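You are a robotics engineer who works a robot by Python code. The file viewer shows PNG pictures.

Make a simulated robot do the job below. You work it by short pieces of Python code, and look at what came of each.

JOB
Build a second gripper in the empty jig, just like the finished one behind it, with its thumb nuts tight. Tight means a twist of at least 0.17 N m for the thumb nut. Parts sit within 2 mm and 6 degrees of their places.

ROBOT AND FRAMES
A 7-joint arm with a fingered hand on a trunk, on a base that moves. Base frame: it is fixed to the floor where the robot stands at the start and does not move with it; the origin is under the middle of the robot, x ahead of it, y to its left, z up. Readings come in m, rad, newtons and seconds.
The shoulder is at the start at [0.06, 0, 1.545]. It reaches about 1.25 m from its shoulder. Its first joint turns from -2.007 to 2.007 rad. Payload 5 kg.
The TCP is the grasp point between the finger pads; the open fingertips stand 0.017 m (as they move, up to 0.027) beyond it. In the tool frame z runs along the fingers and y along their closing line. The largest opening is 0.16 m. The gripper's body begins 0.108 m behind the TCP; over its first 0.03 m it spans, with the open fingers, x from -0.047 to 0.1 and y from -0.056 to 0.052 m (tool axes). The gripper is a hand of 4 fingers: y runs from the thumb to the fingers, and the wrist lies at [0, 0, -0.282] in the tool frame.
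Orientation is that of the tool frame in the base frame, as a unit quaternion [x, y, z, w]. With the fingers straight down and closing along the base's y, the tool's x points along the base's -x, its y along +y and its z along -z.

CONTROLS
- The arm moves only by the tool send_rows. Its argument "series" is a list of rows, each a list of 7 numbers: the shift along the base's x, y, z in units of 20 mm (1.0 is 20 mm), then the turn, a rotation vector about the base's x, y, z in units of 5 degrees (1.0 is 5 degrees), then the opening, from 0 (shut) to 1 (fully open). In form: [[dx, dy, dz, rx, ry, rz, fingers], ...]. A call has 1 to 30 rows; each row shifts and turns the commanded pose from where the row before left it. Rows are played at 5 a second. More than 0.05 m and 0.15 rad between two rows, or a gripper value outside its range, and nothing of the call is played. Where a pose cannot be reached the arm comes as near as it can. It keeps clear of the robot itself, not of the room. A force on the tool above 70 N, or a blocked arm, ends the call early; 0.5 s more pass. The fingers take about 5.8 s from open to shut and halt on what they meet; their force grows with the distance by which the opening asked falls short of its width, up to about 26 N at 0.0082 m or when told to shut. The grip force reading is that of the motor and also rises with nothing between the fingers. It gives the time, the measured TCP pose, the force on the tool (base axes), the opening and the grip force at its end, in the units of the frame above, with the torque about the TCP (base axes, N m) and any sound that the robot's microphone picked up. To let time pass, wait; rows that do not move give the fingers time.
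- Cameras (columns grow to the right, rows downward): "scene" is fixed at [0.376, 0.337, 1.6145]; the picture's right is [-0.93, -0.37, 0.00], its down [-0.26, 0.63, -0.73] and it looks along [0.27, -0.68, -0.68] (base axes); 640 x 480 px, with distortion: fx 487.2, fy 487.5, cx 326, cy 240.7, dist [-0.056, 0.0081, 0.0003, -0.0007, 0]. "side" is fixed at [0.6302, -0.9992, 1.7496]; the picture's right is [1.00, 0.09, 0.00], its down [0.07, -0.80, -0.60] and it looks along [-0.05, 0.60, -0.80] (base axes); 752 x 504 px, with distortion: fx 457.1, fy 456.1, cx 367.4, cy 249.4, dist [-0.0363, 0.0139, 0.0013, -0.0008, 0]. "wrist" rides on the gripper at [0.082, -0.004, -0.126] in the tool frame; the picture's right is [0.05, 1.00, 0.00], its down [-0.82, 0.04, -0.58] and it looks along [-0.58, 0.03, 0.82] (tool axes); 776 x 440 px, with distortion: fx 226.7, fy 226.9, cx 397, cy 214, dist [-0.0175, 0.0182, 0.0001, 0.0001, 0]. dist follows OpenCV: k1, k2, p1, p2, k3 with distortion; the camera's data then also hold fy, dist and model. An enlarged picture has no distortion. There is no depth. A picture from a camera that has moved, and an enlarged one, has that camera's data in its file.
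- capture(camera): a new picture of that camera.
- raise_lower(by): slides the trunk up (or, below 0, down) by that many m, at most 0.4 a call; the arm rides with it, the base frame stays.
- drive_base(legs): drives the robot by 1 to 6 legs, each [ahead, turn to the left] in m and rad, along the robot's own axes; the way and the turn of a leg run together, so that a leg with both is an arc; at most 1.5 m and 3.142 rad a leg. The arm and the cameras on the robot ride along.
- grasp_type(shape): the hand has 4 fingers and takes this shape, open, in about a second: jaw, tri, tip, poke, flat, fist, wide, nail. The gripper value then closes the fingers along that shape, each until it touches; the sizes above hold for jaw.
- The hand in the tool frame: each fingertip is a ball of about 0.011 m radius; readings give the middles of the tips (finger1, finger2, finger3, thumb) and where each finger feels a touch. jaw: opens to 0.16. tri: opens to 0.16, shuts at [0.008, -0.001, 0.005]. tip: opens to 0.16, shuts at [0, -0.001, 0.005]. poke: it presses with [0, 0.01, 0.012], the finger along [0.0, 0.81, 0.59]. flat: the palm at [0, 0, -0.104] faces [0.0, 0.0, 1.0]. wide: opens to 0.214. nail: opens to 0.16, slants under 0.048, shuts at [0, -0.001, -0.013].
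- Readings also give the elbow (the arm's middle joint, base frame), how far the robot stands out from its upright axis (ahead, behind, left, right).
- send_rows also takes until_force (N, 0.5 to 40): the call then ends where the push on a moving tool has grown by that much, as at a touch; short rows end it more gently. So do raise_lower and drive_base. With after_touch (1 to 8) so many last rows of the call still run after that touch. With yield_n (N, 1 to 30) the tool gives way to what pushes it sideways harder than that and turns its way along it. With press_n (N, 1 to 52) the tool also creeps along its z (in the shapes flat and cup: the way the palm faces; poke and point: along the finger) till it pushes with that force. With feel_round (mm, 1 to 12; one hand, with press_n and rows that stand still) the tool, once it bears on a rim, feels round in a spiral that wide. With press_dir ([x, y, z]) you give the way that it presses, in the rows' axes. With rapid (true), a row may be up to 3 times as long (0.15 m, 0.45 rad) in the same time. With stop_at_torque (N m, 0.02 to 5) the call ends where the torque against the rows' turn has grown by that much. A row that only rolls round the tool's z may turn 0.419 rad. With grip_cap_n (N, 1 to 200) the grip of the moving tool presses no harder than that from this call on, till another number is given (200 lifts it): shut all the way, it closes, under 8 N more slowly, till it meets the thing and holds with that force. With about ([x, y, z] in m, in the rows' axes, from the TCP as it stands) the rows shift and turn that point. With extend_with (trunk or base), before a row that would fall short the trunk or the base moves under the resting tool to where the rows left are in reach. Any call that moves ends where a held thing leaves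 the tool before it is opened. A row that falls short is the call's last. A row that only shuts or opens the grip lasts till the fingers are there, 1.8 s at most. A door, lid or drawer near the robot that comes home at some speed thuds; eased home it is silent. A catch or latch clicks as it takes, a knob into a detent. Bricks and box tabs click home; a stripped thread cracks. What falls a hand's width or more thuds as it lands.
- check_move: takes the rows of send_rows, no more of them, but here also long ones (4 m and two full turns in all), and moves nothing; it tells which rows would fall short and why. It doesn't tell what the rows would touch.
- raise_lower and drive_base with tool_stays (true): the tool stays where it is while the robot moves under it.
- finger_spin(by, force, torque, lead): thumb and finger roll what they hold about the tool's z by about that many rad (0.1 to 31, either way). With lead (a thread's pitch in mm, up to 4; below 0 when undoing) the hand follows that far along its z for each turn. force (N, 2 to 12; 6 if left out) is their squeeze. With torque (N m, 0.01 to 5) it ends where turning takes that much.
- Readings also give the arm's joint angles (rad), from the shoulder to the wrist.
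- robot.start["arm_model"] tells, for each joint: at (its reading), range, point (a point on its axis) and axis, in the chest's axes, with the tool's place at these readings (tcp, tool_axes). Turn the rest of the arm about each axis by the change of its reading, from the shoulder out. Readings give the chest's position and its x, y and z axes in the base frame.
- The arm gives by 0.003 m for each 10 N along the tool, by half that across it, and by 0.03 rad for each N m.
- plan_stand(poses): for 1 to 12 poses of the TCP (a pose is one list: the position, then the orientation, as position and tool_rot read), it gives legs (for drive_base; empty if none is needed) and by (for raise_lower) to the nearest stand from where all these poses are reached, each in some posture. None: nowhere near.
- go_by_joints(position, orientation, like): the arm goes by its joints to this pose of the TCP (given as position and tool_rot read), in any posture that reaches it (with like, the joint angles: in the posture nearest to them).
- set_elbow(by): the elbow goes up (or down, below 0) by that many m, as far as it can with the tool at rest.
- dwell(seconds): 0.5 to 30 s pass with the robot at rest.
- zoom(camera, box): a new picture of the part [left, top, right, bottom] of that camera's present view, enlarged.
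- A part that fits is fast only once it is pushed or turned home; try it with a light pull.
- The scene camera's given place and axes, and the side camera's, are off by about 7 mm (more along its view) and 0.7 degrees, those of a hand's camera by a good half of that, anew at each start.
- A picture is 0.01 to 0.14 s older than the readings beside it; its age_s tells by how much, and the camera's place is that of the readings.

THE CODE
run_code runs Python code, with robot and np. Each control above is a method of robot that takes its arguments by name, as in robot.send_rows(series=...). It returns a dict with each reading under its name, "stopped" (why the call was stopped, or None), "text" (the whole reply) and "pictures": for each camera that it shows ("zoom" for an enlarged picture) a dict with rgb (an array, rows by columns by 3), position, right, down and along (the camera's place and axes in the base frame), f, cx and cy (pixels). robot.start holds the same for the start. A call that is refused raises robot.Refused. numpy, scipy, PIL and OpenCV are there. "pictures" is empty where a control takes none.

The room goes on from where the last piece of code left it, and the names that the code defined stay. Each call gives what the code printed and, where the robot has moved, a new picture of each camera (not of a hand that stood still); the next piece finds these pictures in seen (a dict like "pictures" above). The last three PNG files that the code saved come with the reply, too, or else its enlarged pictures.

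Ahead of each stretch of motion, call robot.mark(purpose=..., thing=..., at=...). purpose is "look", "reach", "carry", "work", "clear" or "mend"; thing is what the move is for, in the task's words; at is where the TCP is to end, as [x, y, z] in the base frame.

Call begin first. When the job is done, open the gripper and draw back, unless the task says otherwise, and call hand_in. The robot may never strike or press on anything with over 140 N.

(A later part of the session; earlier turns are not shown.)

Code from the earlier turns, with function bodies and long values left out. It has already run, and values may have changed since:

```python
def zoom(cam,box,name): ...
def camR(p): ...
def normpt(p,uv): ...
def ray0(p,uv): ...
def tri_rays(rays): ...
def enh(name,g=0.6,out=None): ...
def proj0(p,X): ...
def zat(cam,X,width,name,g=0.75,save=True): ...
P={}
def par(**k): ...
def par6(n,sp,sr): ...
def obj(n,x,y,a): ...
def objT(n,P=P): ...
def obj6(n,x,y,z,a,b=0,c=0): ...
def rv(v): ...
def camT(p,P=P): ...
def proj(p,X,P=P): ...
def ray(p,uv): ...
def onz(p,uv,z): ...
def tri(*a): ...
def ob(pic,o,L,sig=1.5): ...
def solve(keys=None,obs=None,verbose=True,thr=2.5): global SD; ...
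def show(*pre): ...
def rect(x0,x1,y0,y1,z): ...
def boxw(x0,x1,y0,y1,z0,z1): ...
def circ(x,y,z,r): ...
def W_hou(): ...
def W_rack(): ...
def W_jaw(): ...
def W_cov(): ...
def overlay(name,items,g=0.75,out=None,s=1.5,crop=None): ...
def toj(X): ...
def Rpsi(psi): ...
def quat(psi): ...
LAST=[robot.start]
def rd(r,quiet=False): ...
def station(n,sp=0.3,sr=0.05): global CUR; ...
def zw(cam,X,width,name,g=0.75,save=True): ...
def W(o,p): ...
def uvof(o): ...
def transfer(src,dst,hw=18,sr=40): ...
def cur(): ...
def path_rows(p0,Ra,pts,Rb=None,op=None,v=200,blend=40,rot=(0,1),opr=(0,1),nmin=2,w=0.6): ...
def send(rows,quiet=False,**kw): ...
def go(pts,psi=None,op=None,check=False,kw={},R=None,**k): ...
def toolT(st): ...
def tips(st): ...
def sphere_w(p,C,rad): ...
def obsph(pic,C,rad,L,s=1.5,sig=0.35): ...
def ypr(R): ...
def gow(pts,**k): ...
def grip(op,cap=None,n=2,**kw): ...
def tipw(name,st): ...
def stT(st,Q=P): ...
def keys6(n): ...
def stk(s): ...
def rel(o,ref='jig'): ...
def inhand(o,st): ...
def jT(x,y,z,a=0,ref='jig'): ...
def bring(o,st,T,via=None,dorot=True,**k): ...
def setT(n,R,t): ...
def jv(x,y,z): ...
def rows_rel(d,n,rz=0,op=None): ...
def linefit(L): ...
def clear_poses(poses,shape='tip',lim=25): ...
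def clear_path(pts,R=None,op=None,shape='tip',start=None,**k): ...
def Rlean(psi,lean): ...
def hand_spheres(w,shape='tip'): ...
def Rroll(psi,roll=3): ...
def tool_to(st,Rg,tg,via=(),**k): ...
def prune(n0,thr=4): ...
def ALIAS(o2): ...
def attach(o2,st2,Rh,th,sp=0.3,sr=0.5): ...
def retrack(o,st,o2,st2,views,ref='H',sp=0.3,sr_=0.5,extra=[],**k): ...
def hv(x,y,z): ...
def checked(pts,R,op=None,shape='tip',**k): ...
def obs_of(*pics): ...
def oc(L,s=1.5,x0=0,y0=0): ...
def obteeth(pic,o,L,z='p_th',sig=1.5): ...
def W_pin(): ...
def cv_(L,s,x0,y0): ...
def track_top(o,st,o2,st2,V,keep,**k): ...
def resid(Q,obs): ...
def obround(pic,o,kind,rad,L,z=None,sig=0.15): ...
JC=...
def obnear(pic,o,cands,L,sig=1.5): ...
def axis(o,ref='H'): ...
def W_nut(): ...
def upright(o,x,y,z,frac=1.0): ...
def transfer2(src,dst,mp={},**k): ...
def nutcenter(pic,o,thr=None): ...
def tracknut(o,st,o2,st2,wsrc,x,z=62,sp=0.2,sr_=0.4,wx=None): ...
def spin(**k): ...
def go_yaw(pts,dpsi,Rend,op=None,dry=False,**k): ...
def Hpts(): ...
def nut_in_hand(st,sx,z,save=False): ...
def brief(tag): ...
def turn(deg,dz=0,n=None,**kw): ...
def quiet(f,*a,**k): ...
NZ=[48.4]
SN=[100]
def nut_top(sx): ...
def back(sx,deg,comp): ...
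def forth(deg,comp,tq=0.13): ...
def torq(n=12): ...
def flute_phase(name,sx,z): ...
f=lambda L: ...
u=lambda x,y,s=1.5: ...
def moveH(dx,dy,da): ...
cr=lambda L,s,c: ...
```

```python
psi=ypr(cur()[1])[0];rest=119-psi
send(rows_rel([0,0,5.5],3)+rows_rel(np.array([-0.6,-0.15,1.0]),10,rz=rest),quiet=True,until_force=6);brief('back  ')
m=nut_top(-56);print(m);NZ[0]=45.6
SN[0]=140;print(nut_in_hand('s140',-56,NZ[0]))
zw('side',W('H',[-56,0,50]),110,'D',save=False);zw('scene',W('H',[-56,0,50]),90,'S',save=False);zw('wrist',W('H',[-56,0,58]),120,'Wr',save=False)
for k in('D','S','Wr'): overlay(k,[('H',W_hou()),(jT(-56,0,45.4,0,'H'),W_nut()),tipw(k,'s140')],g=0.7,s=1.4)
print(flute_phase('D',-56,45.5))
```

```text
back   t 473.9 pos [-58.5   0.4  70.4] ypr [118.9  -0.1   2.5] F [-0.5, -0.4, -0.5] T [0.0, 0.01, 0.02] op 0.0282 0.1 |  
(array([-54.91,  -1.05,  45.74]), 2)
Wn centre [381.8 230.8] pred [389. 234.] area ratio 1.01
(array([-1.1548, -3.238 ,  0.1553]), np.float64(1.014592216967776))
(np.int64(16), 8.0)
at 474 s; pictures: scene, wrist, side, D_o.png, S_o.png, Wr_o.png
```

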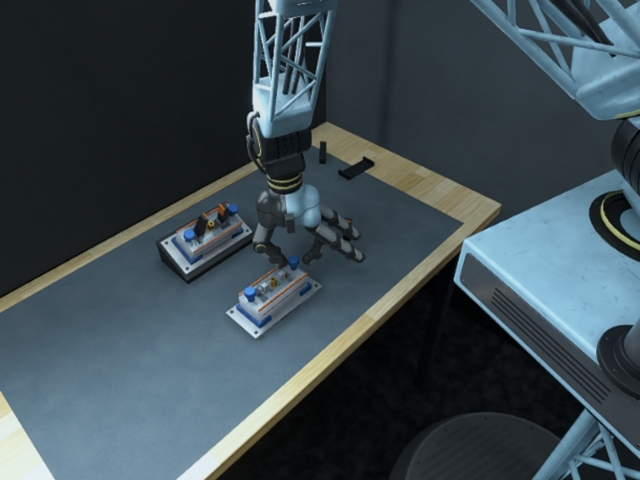

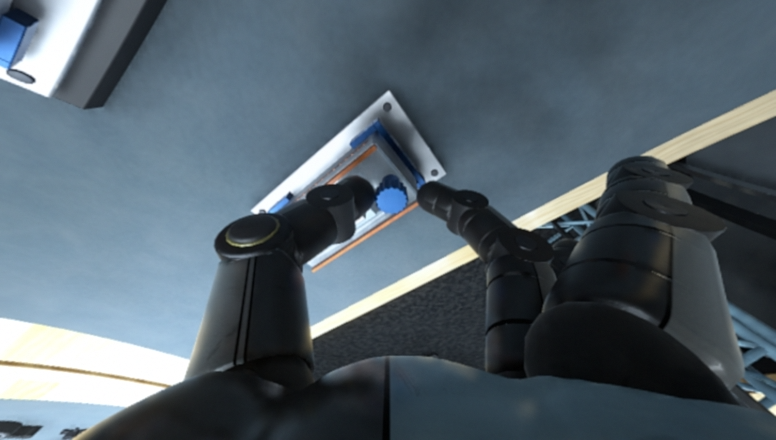

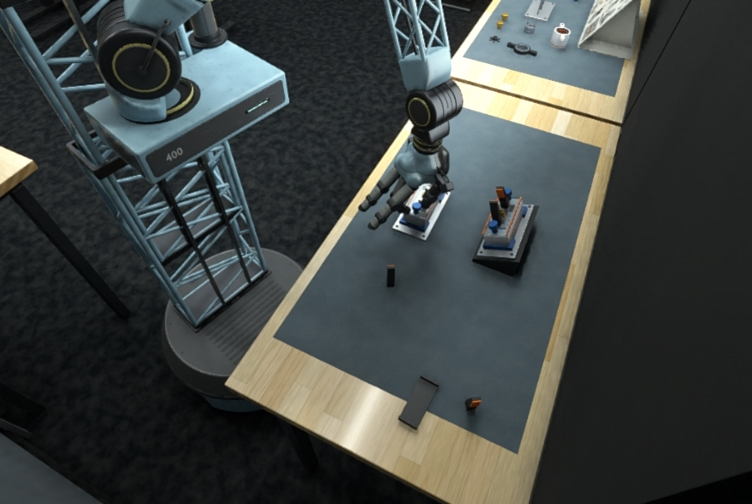

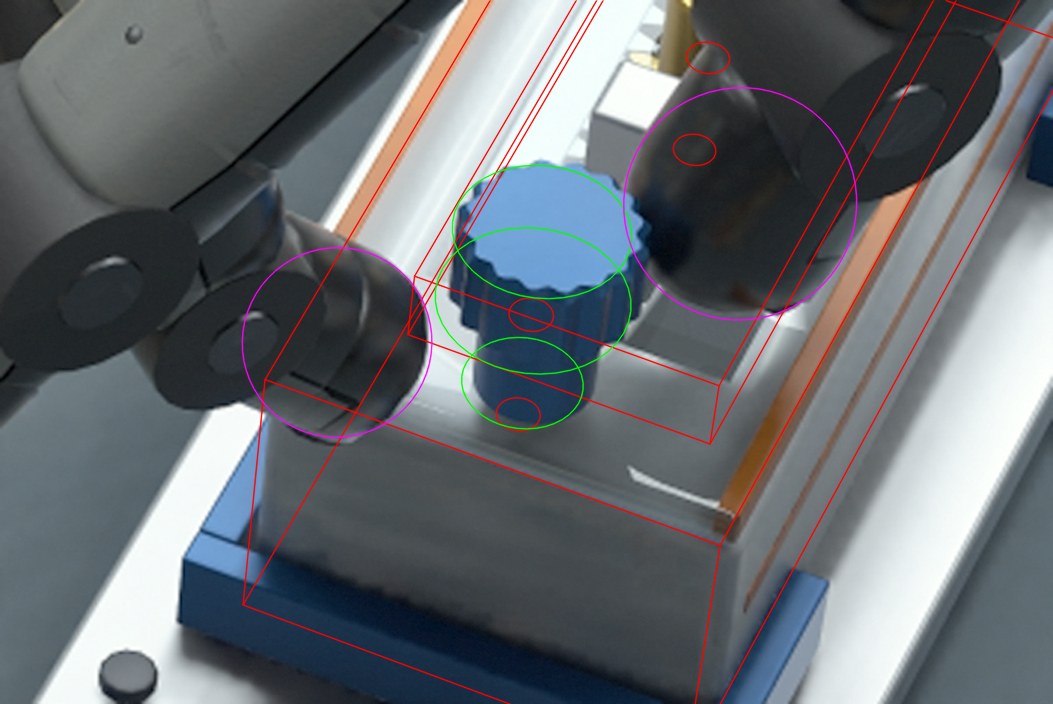

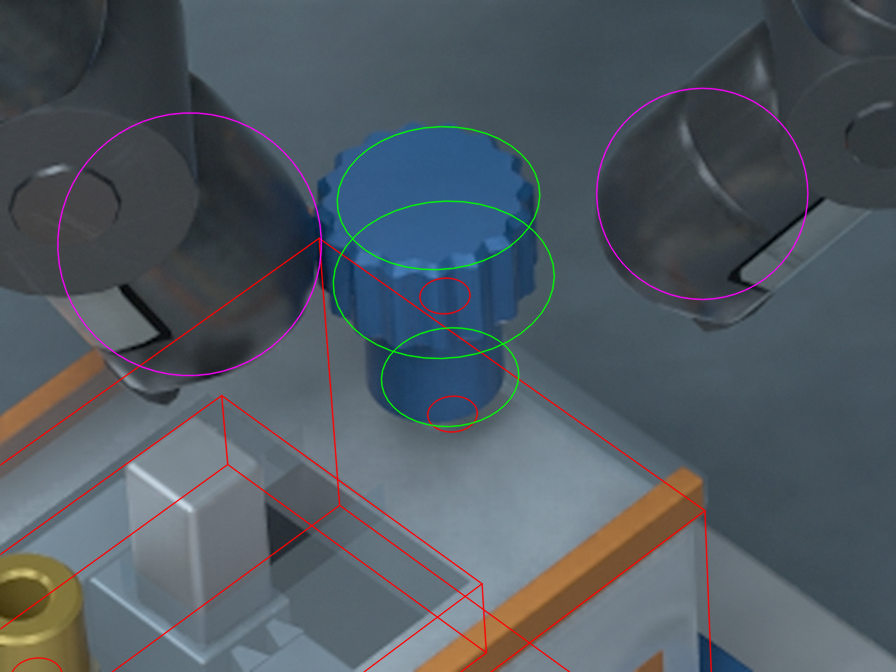

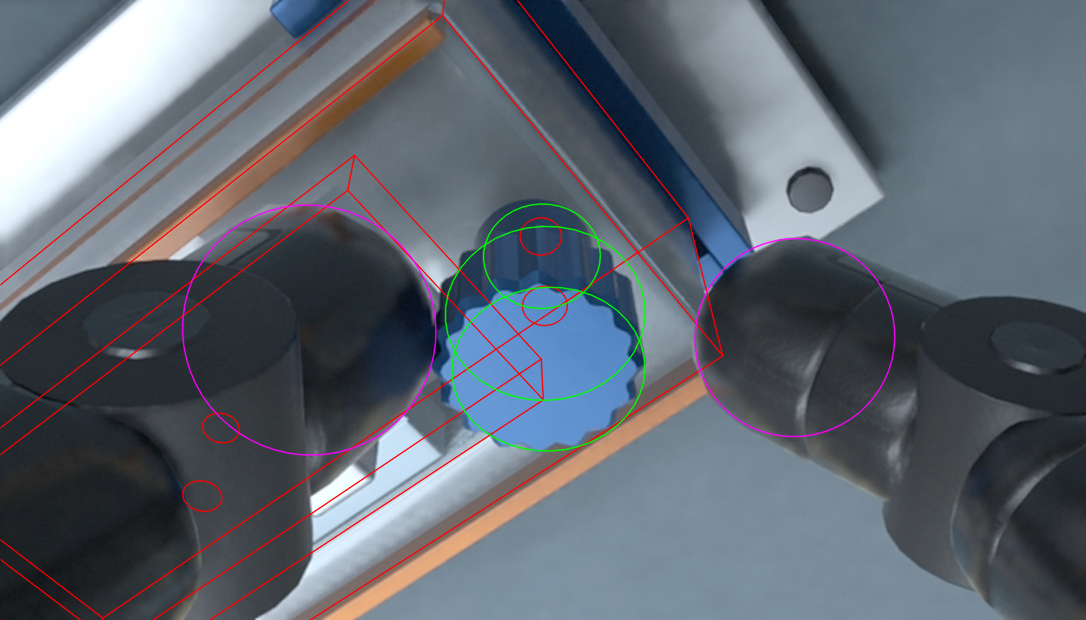

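```python
d=cur()[1]@np.array([-0.8,-2.4,0]);d[2]=0
send([[*map(float,d/40),0,0,0,0.027/0.16]]*2+[[0,0,0,0,0,0,0.012/0.16]],quiet=True,grip_cap_n=8);brief('grip')
send(rows_rel(np.array([0.8,0.2,-0.4]),12,rz=-98),quiet=True,until_force=9,stop_at_torque=0.13);brief('turned')
if not LAST[0]['stopped']: c=back(-56,98,np.array([0.8,0.2,-0.5]))
zw('side',W('H',[-56,0,50]),110,'D');zw('scene',W('H',[-56,0,50]),90,'S');zw('wrist',W('H',[-56,0,58]),120,'Wr');print(flute_phase('D',-56,45.5))
```

```text
grip t 475.5 pos [-56.8   0.2  71.1] ypr [118.8  -0.1   2.5] F [0.1, 0.2, 0.1] T [0.05, -0.03, 0.03] op 0.0212 8.3 |  
turned t 478.5 pos [-55.1  -3.2  69.7] ypr [20.9 -0.2  2.5] F [-1.1, 0.7, 0.0] T [0.04, -0.03, -0.01] op 0.0203 8.2 |  
back   t 482.7 pos [-56.7  -0.6  70.2] ypr [119.1  -0.    2.7] F [0.2, -0.4, 0.3] T [-0.01, 0.05, -0.01] op 0.0273 0.1 |  
   nut (array([-55.8 ,  -1.14,  45.6 ]), 2) in hand [ 0.77 -0.94 -0.94] 1.03
(np.int64(16), 1.0)
at 483 s; pictures: scene, wrist, side, D.png, S.png, Wr.png
```

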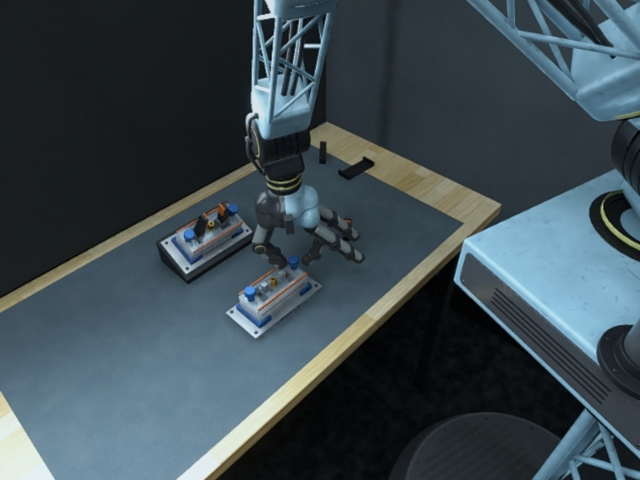

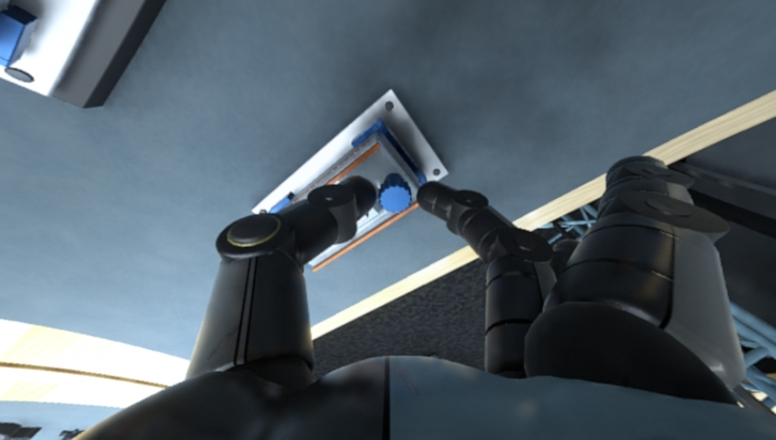

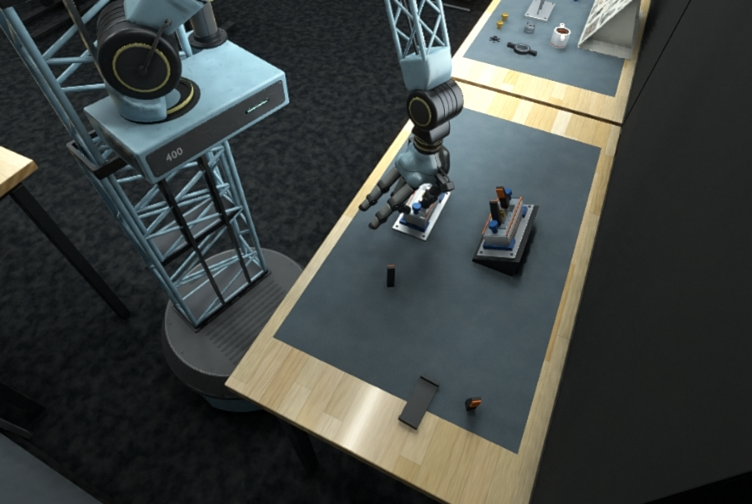

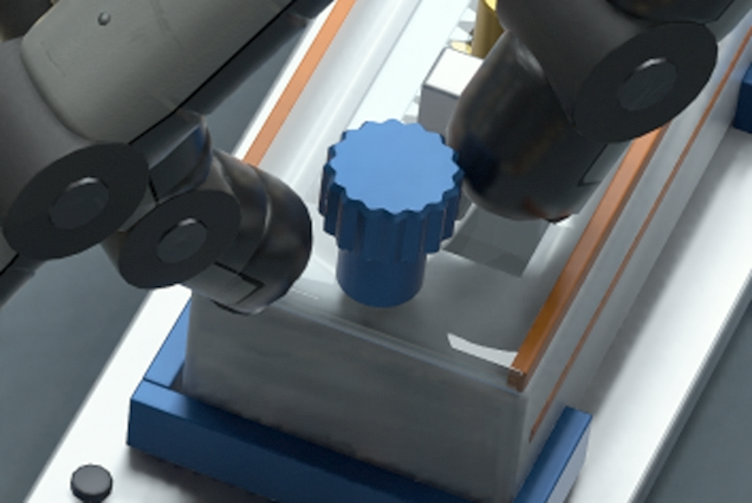

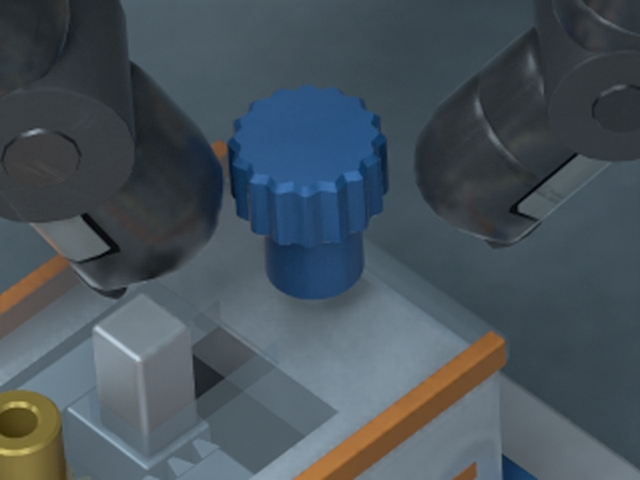

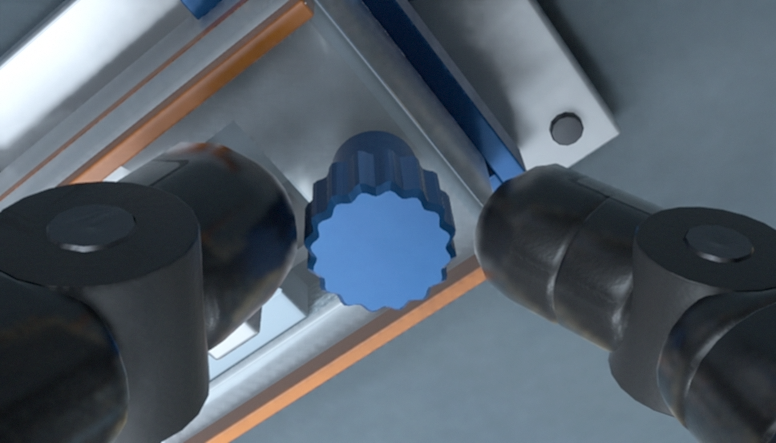

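```python
d=cur()[1]@np.array([0.9,-0.3,0]);d[2]=0
send([[*map(float,d/20),0,0,0,0.027/0.16],[0,0,0,0,0,0,0.0],[0,0,0,0,0,0,0.0]],quiet=True,grip_cap_n=27);brief('grip')
r=send(rows_rel(np.array([0.5,0.4,-0.3]),26,rz=-98),quiet=True,until_force=12,stop_at_torque=0.24);brief('tight');print(r['touch'])
zw('side',W('H',[-56,0,50]),110,'D');zw('scene',W('H',[-56,0,50]),90,'S');zw('wrist',W('H',[-56,0,58]),120,'Wr')
```

```text
grip t 484.8 pos [-55.9  -1.6  69.3] ypr [118.5  -0.2   2.6] F [-0.3, 0.19, -0.11] T [0.02, 0.02, -0.01] op 0.0177 26.5 |  
tight t 490.4 pos [-54.6  -2.4  70.8] ypr [20.7 -0.2  2.6] F [1.1, 3.2, -2.4] T [0.0, -0.02, 0.04] op 0.0179 26.5 |  
[None, [0.0005, 0.0101, 0.0062], None, [0.0001, -0.0121, 0.0044]]
at 490 s; pictures: scene, wrist, side, D.png, S.png, Wr.png
```

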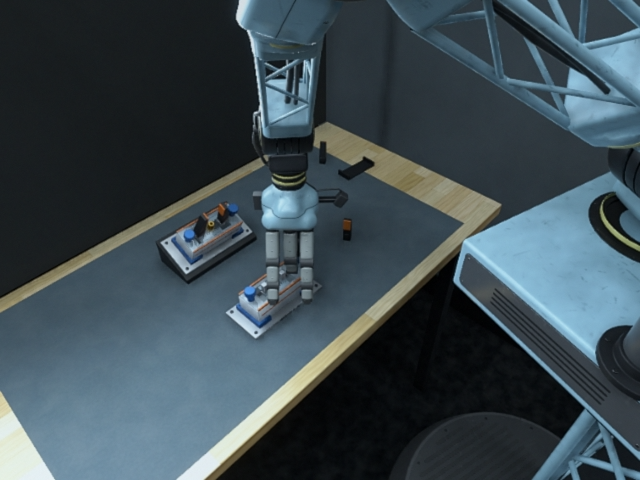

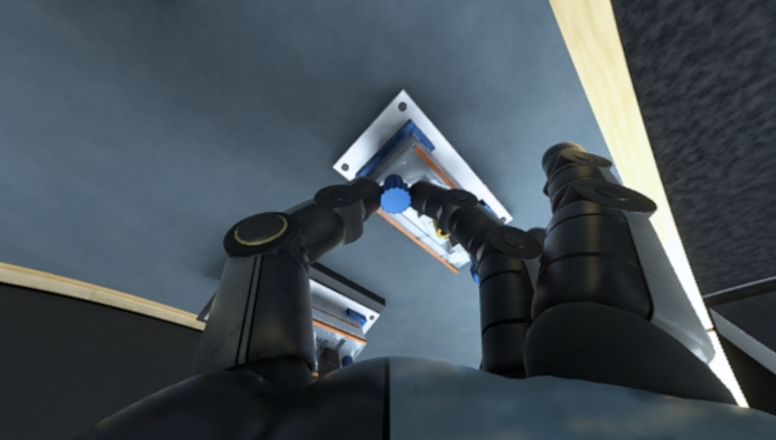

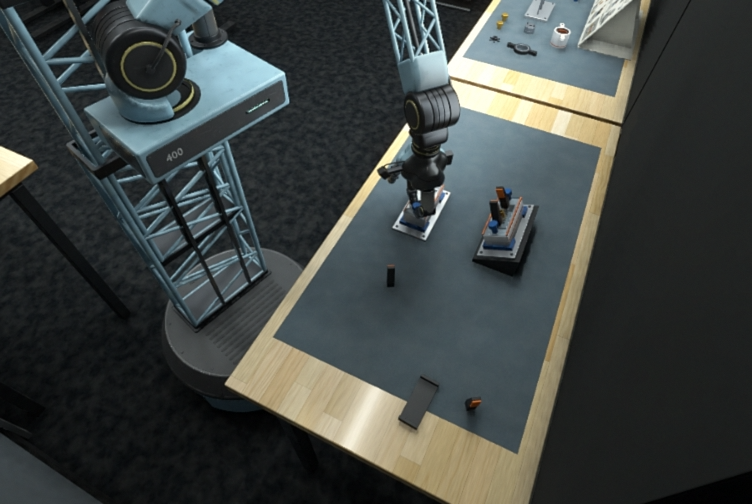

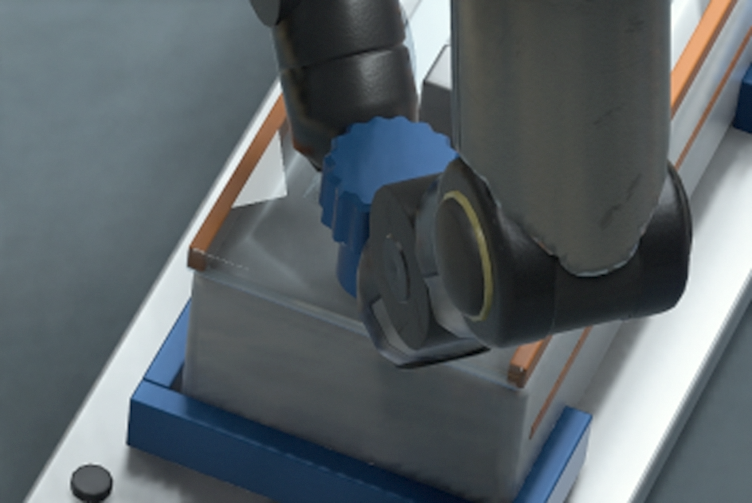

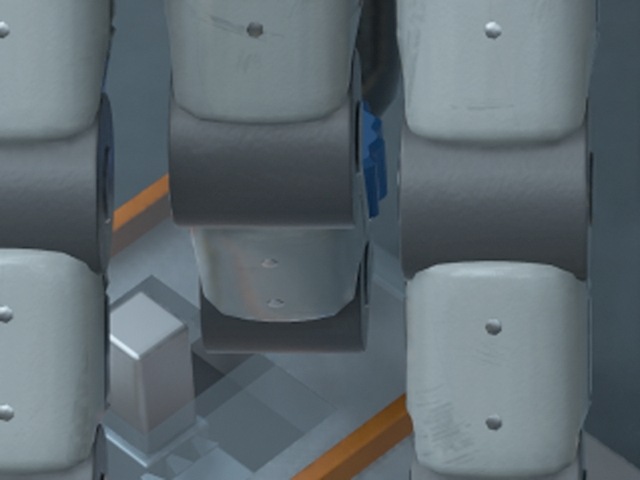

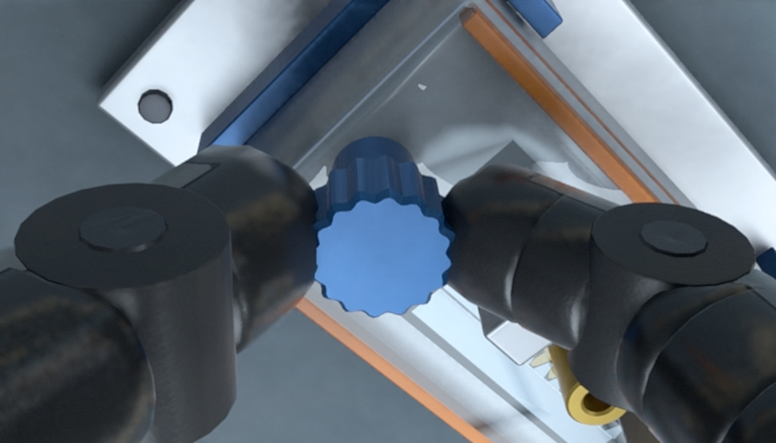

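```python
c=back(-56,98,np.array([0.6,0.3,-0.5]))
zw('side',W('H',[-56,0,50]),110,'D');print(flute_phase('D',-56,45.4))
assert np.hypot(c[0],c[1]+0.6)<2.5
d=cur()[1]@np.array([0.6*c[0],0.6*(c[1]+0.6),0]);d[2]=0
send([[*map(float,d/20),0,0,0,0.027/0.16],[0,0,0,0,0,0,0.0],[0,0,0,0,0,0,0.0]],quiet=True,grip_cap_n=27);brief('grip')
r=send(rows_rel(np.array([0.3,0.2,-0.2]),20,rz=-60),quiet=True,until_force=12,stop_at_torque=0.23);brief('tight');print(r['touch'])
zw('side',W('H',[-56,0,50]),110,'D');zw('scene',W('H',[-56,0,50]),90,'S');zw('wrist',W('H',[-56,0,58]),120,'Wr');print(flute_phase('D',-56,45.4))
```

```text
back   t 496.0 pos [-56.9  -0.7  70.5] ypr [118.9  -0.2   2.4] F [-0.5, 0.2, -0.3] T [-0.02, -0.01, -0.01] op 0.0266 0.2 |  
   nut (array([-55.95,  -0.99,  45.41]), 2) in hand [ 0.26 -0.25  0.41] 1.0
(np.int64(16), 16.5)
grip t 498.2 pos [-56.3   0.4  68.8] ypr [118.8  -0.1   2.5] F [0.05, 1.05, -0.12] T [0.01, 0.02, -0.01] op 0.0182 25.9 |  
tight t 502.6 pos [-55.4  -1.3  70.4] ypr [59.3 -0.3  2.2] F [2.1, 3.9, 0.4] T [0.03, 0.01, 0.12] op 0.0179 25.5 |  
[None, [0.0011, 0.0101, 0.0052], None, [-0.0002, -0.0118, 0.0047]]
(np.int64(16), 5.6)
at 503 s; pictures: scene, wrist, side, D.png, S.png, Wr.png
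```

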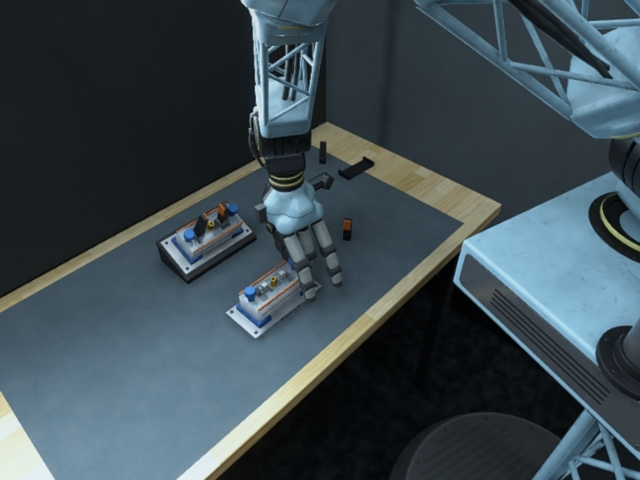

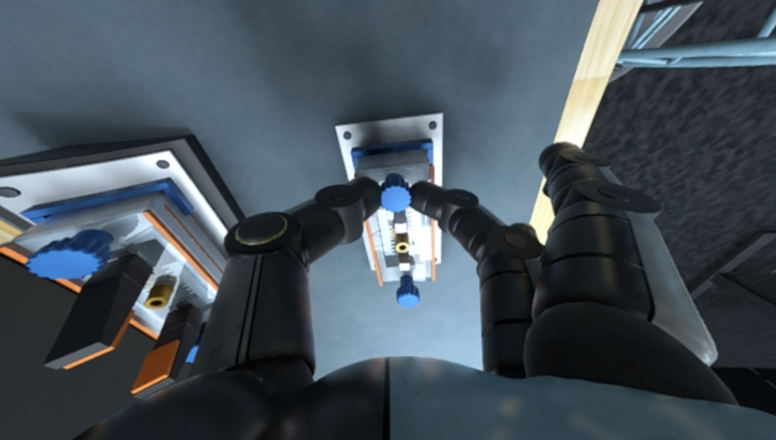

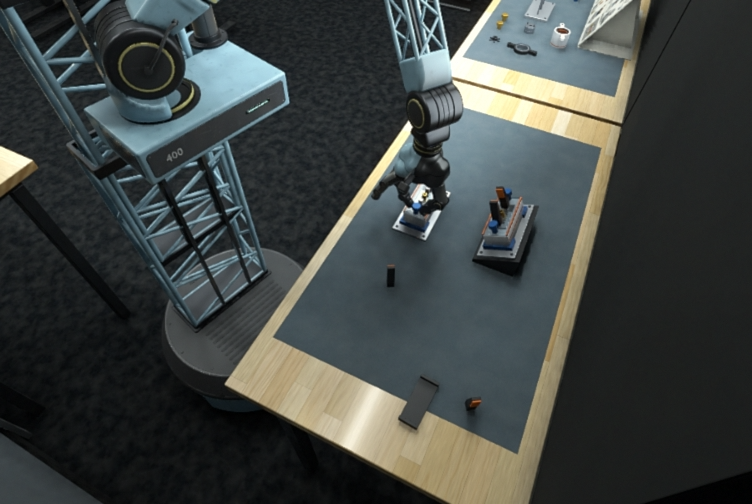

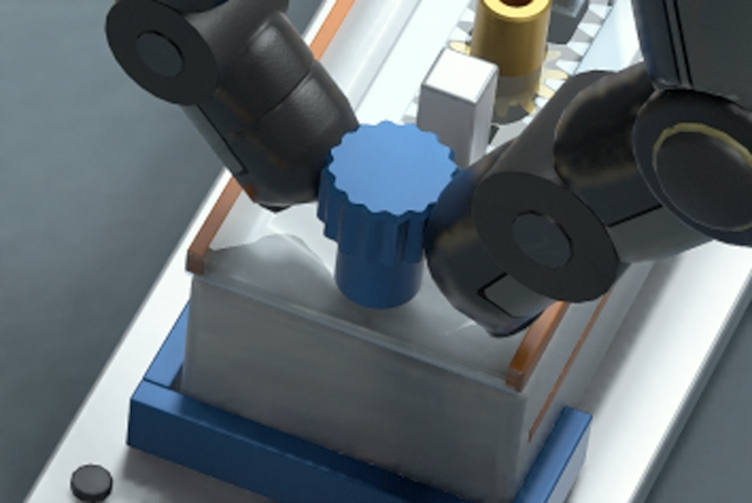

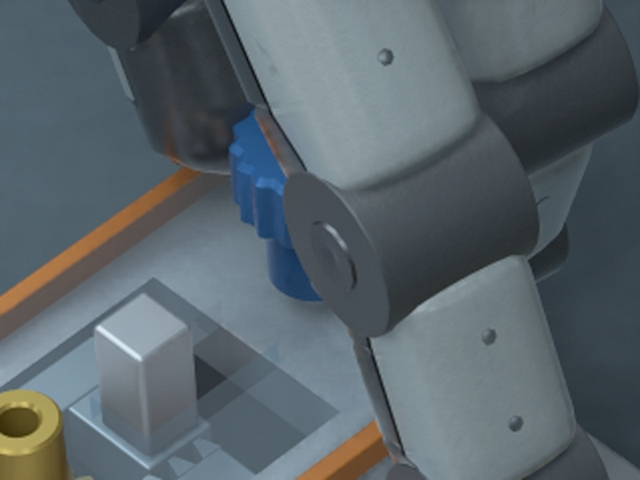

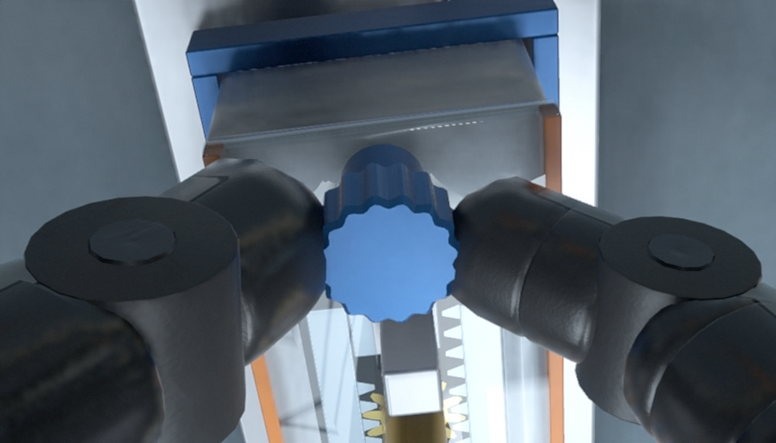

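```python
r=send(rows_rel(np.array([0.3,0.3,-0.1]),16,rz=-38),quiet=True,until_force=10,stop_at_torque=0.15);brief('tight');print(r['touch'])
zw('side',W('H',[-56,0,50]),110,'D');zw('wrist',W('H',[-56,0,58]),120,'Wr')
r=robot.dwell(seconds=0.5);LAST[0]=r;brief('rest')
```

```text
tight t 507.8 pos [-55.4   0.5  70.3] ypr [21.3 -0.1  2.3] F [1.6, 4.3, 0.4] T [0.04, 0.02, 0.24] op 0.0176 26.2 |  
[None, [0.0002, 0.0105, 0.0062], None, [-0.0003, -0.0106, 0.0039]]
rest t 508.3 pos [-55.4   0.5  70.3] ypr [21.2 -0.1  2.3] F [1.7, 3.79, -0.1] T [0.06, 0.02, 0.25] op 0.0176 26.2 |
at 508 s; pictures: scene, wrist, side, D.png, Wr.png
```

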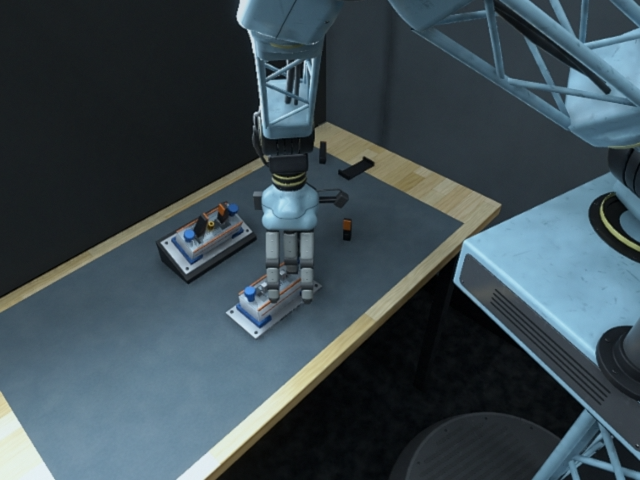

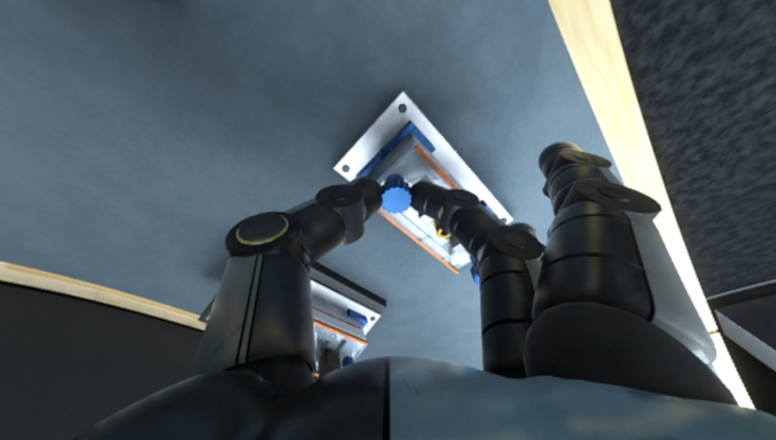

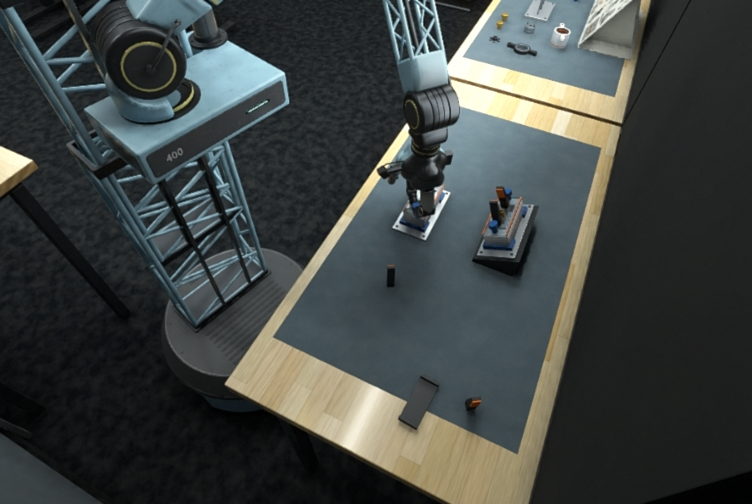

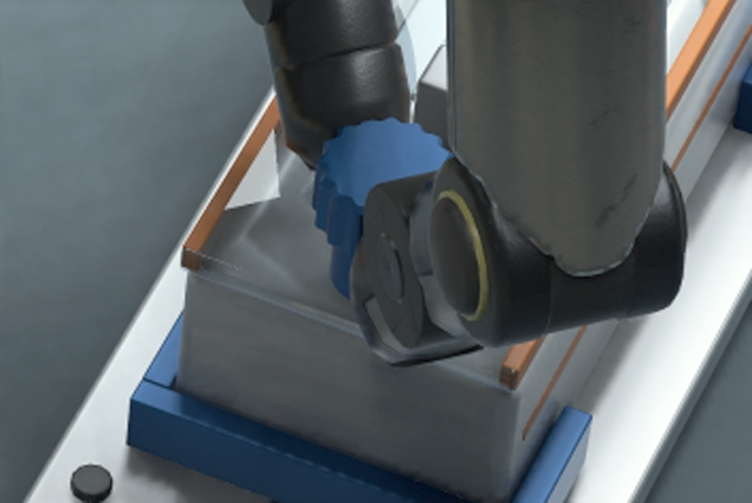

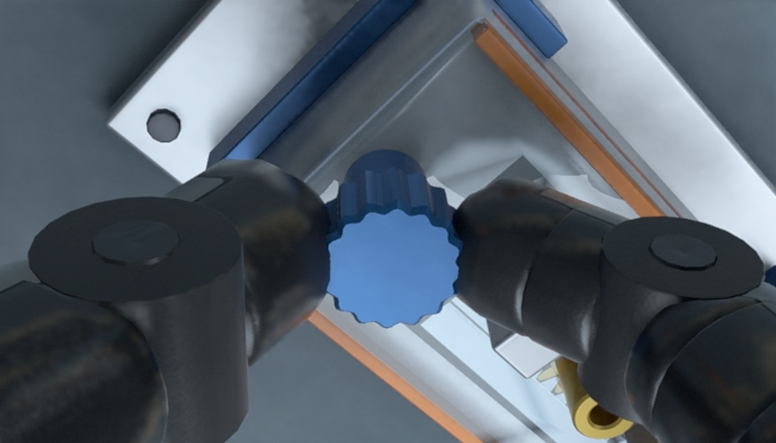

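```python
robot.mark(purpose='clear',thing='thumb nut',at=list(map(float,W('H',[-56,0,115])/1000)))
grip(0.028,cap=12,n=1,quiet=True);brief('open')
Rj,tj=objT('jB');PSI=P['jB_a'];Rg=Rroll(PSI,3.0);GZ=30;tg=W('jB',[0.7,0,GZ])-Rg@np.array([0,-0.8,5.2]);hov=tg+[0,0,52]
p=cur()[0];pts=[p+[0,0,55],hov+[0,0,38],hov]
robot.mark(purpose='reach',thing='jaw',at=list(map(float,tg/1000)))
checked(pts,Rg,0.036,rot=(0.1,0.85),opr=(0.12,0.6),blend=28,v=170)
station('s150',1.2,0.15)
zw('wrist',W('jB',[0,0,35]),190,'Wa',save=False);zw('side',W('jB',[0,0,45]),130,'Da',save=False);zw('scene',W('jB',[0,0,50]),130,'Sa',save=False)
for n in('Wa','Da','Sa'): overlay(n,[('jB',W_jaw()),tipw(n,'s150')],g=0.55,s=1.5)
```

```text
open t 511.0 pos [-55.5   0.6  69.9] ypr [20.9  0.1  2.2] F [0.13, 0.11, 0.15] T [0.01, 0.05, -0.05] op 0.0283 0.0 |  
{'housing': (13.7, 'thumb'), 'stud1': (10.1, 'thumb'), 'jB': (15.9, 'thumb'), 'post1': (4.4, 'finger'), 'post2': (22.5, 'spare')}
t 515.2 pos [ 635.4 -439.   946.8] ypr [98.84 -0.4   3.06] F [0.0, 0.8, -0.2] T [0.03, -0.01, 0.03] open 0.0332 ff 0.0 stop None
    fingertips: [[0.0296, 0.1245, -0.0151], [0.0003, 0.0279, 0.0077], [-0.0299, 0.1236, -0.0131], [0.0002, -0.0304, 0.0054]] | joint angles: [-0.801, 0.81, -0.593, 2.136, -2.246, -0.522, -1.285] | joints allow a turn about the tool's z of: [4.538, -2.269]
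    err [ 0.64 -2.99 -0.3 ]
at 515 s; pictures: scene, wrist, side, Wa_o.png, Da_o.png, Sa_o.png
```

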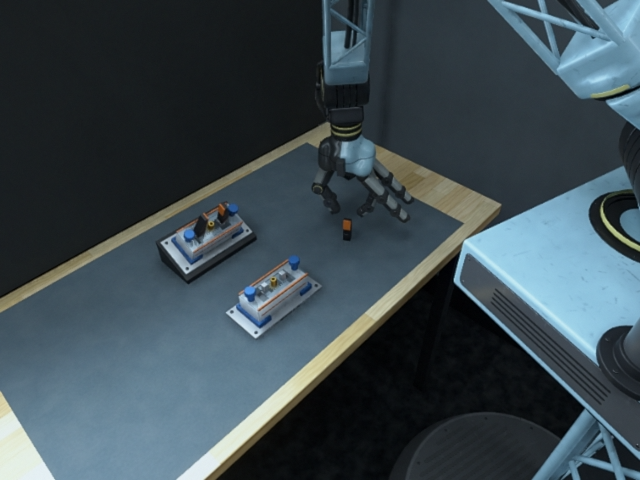

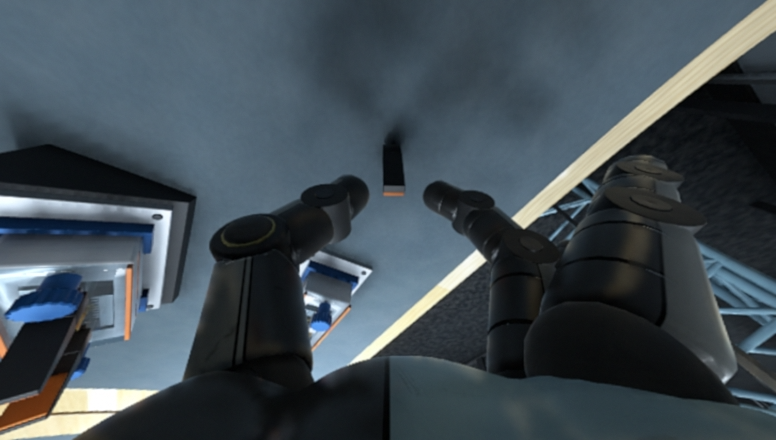

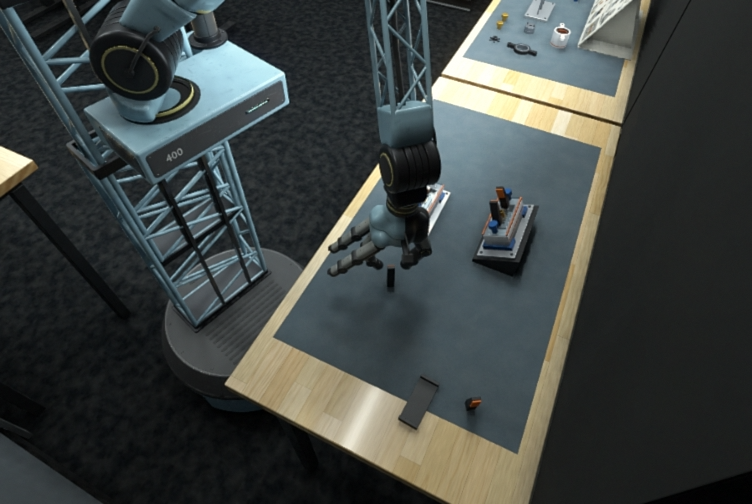

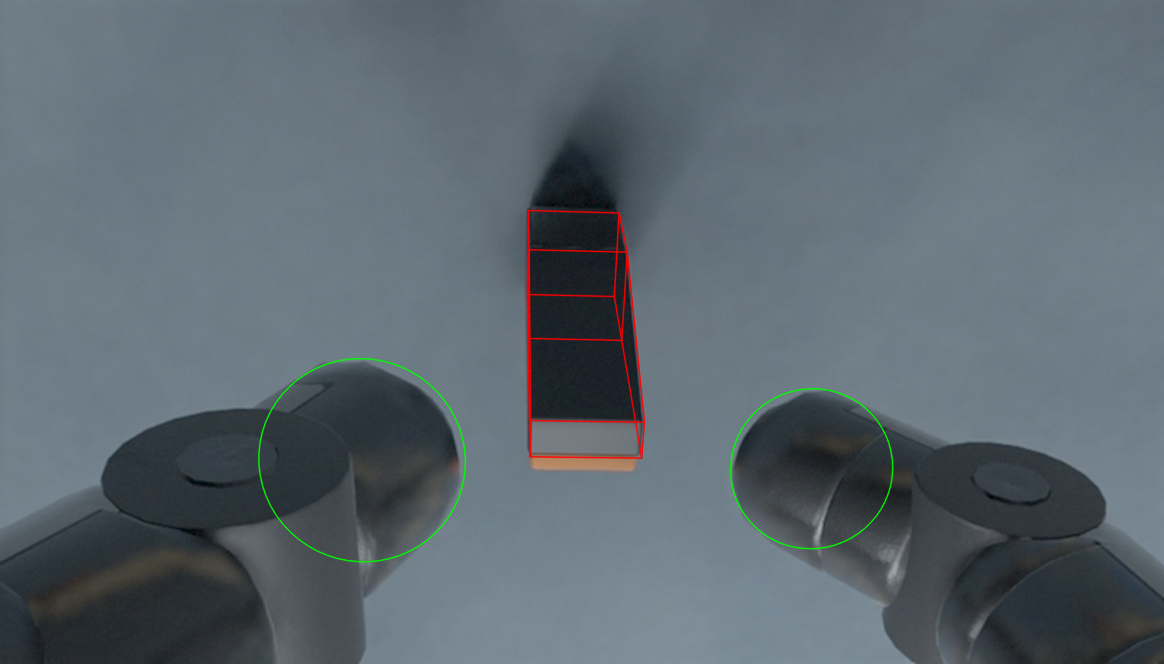

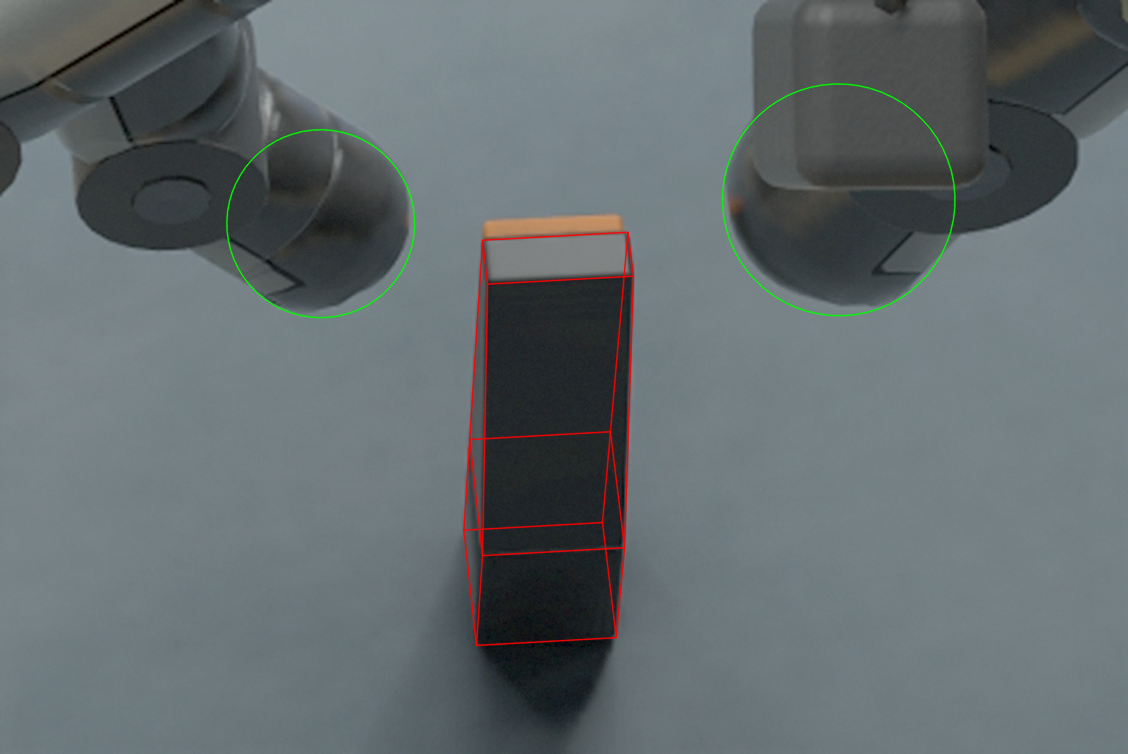

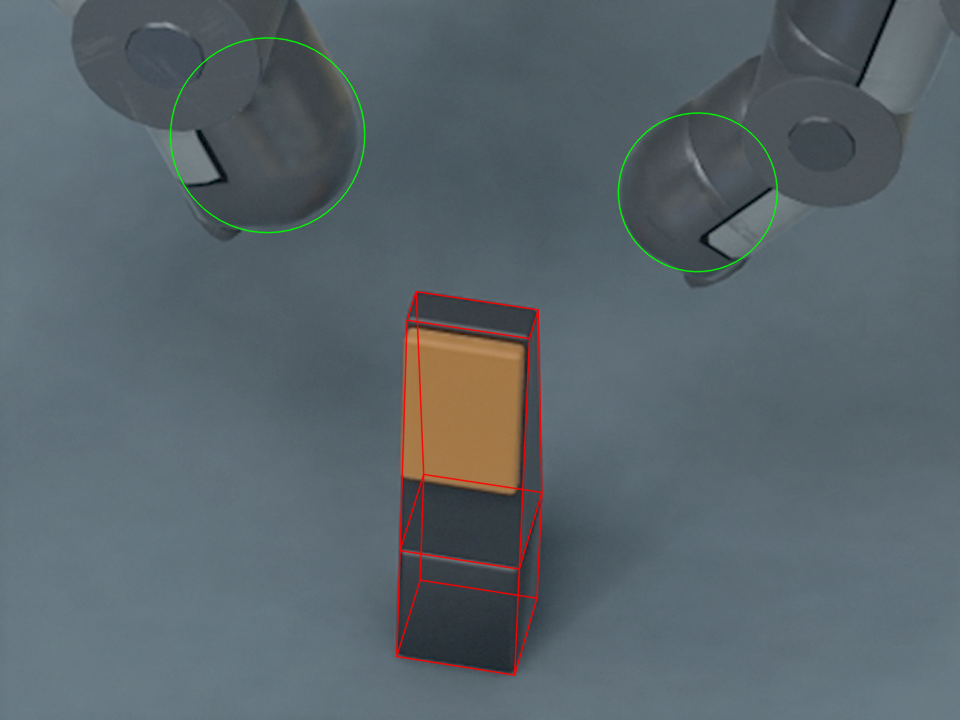

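```python
print(JC)
P['s150_0']=-0.1;P['s150_1']=0.3;P['s150_2']=0.3
tool_to('s150',Rg,tg,via=[(0,0,35)],op=0.028,opr=(0.5,1),v=80,blend=10,kw=dict(quiet=True))
station('s151',1.2,0.15)
zw('wrist',W('jB',[0,0,35]),190,'Wb',save=False);zw('side',W('jB',[0,0,35]),130,'Db',save=False);zw('scene',W('jB',[0,0,35]),130,'Sb',save=False)
print((W('jB',[0.7,0,GZ])-stT('s151')[1])@stT('s151')[0])
for n in('Wb','Db','Sb'): overlay(n,[('jB',W_jaw()),tipw(n,'s151')],g=0.55,s=1.5)
```

```text
['j_a,j_b,0', 'j_a,j_b,j_zb', 'j_a,-j_b,0', 'j_a,-j_b,j_zb', '-j_a,j_b,0', '-j_a,j_b,j_zb', '-j_a,-j_b,0', '-j_a,-j_b,j_zb', 'j_a,j_b,j_zt', 'j_a,-j_b,j_zt', 'j_a-j_tt,j_b,j_zt', 'j_a-j_tt,-j_b,j_zt']
    err [0.37 0.74 0.12]
[-0.264  -0.7349  3.8664]
at 517 s; pictures: scene, wrist, side, Wb_o.png, Db_o.png, Sb_o.png
```

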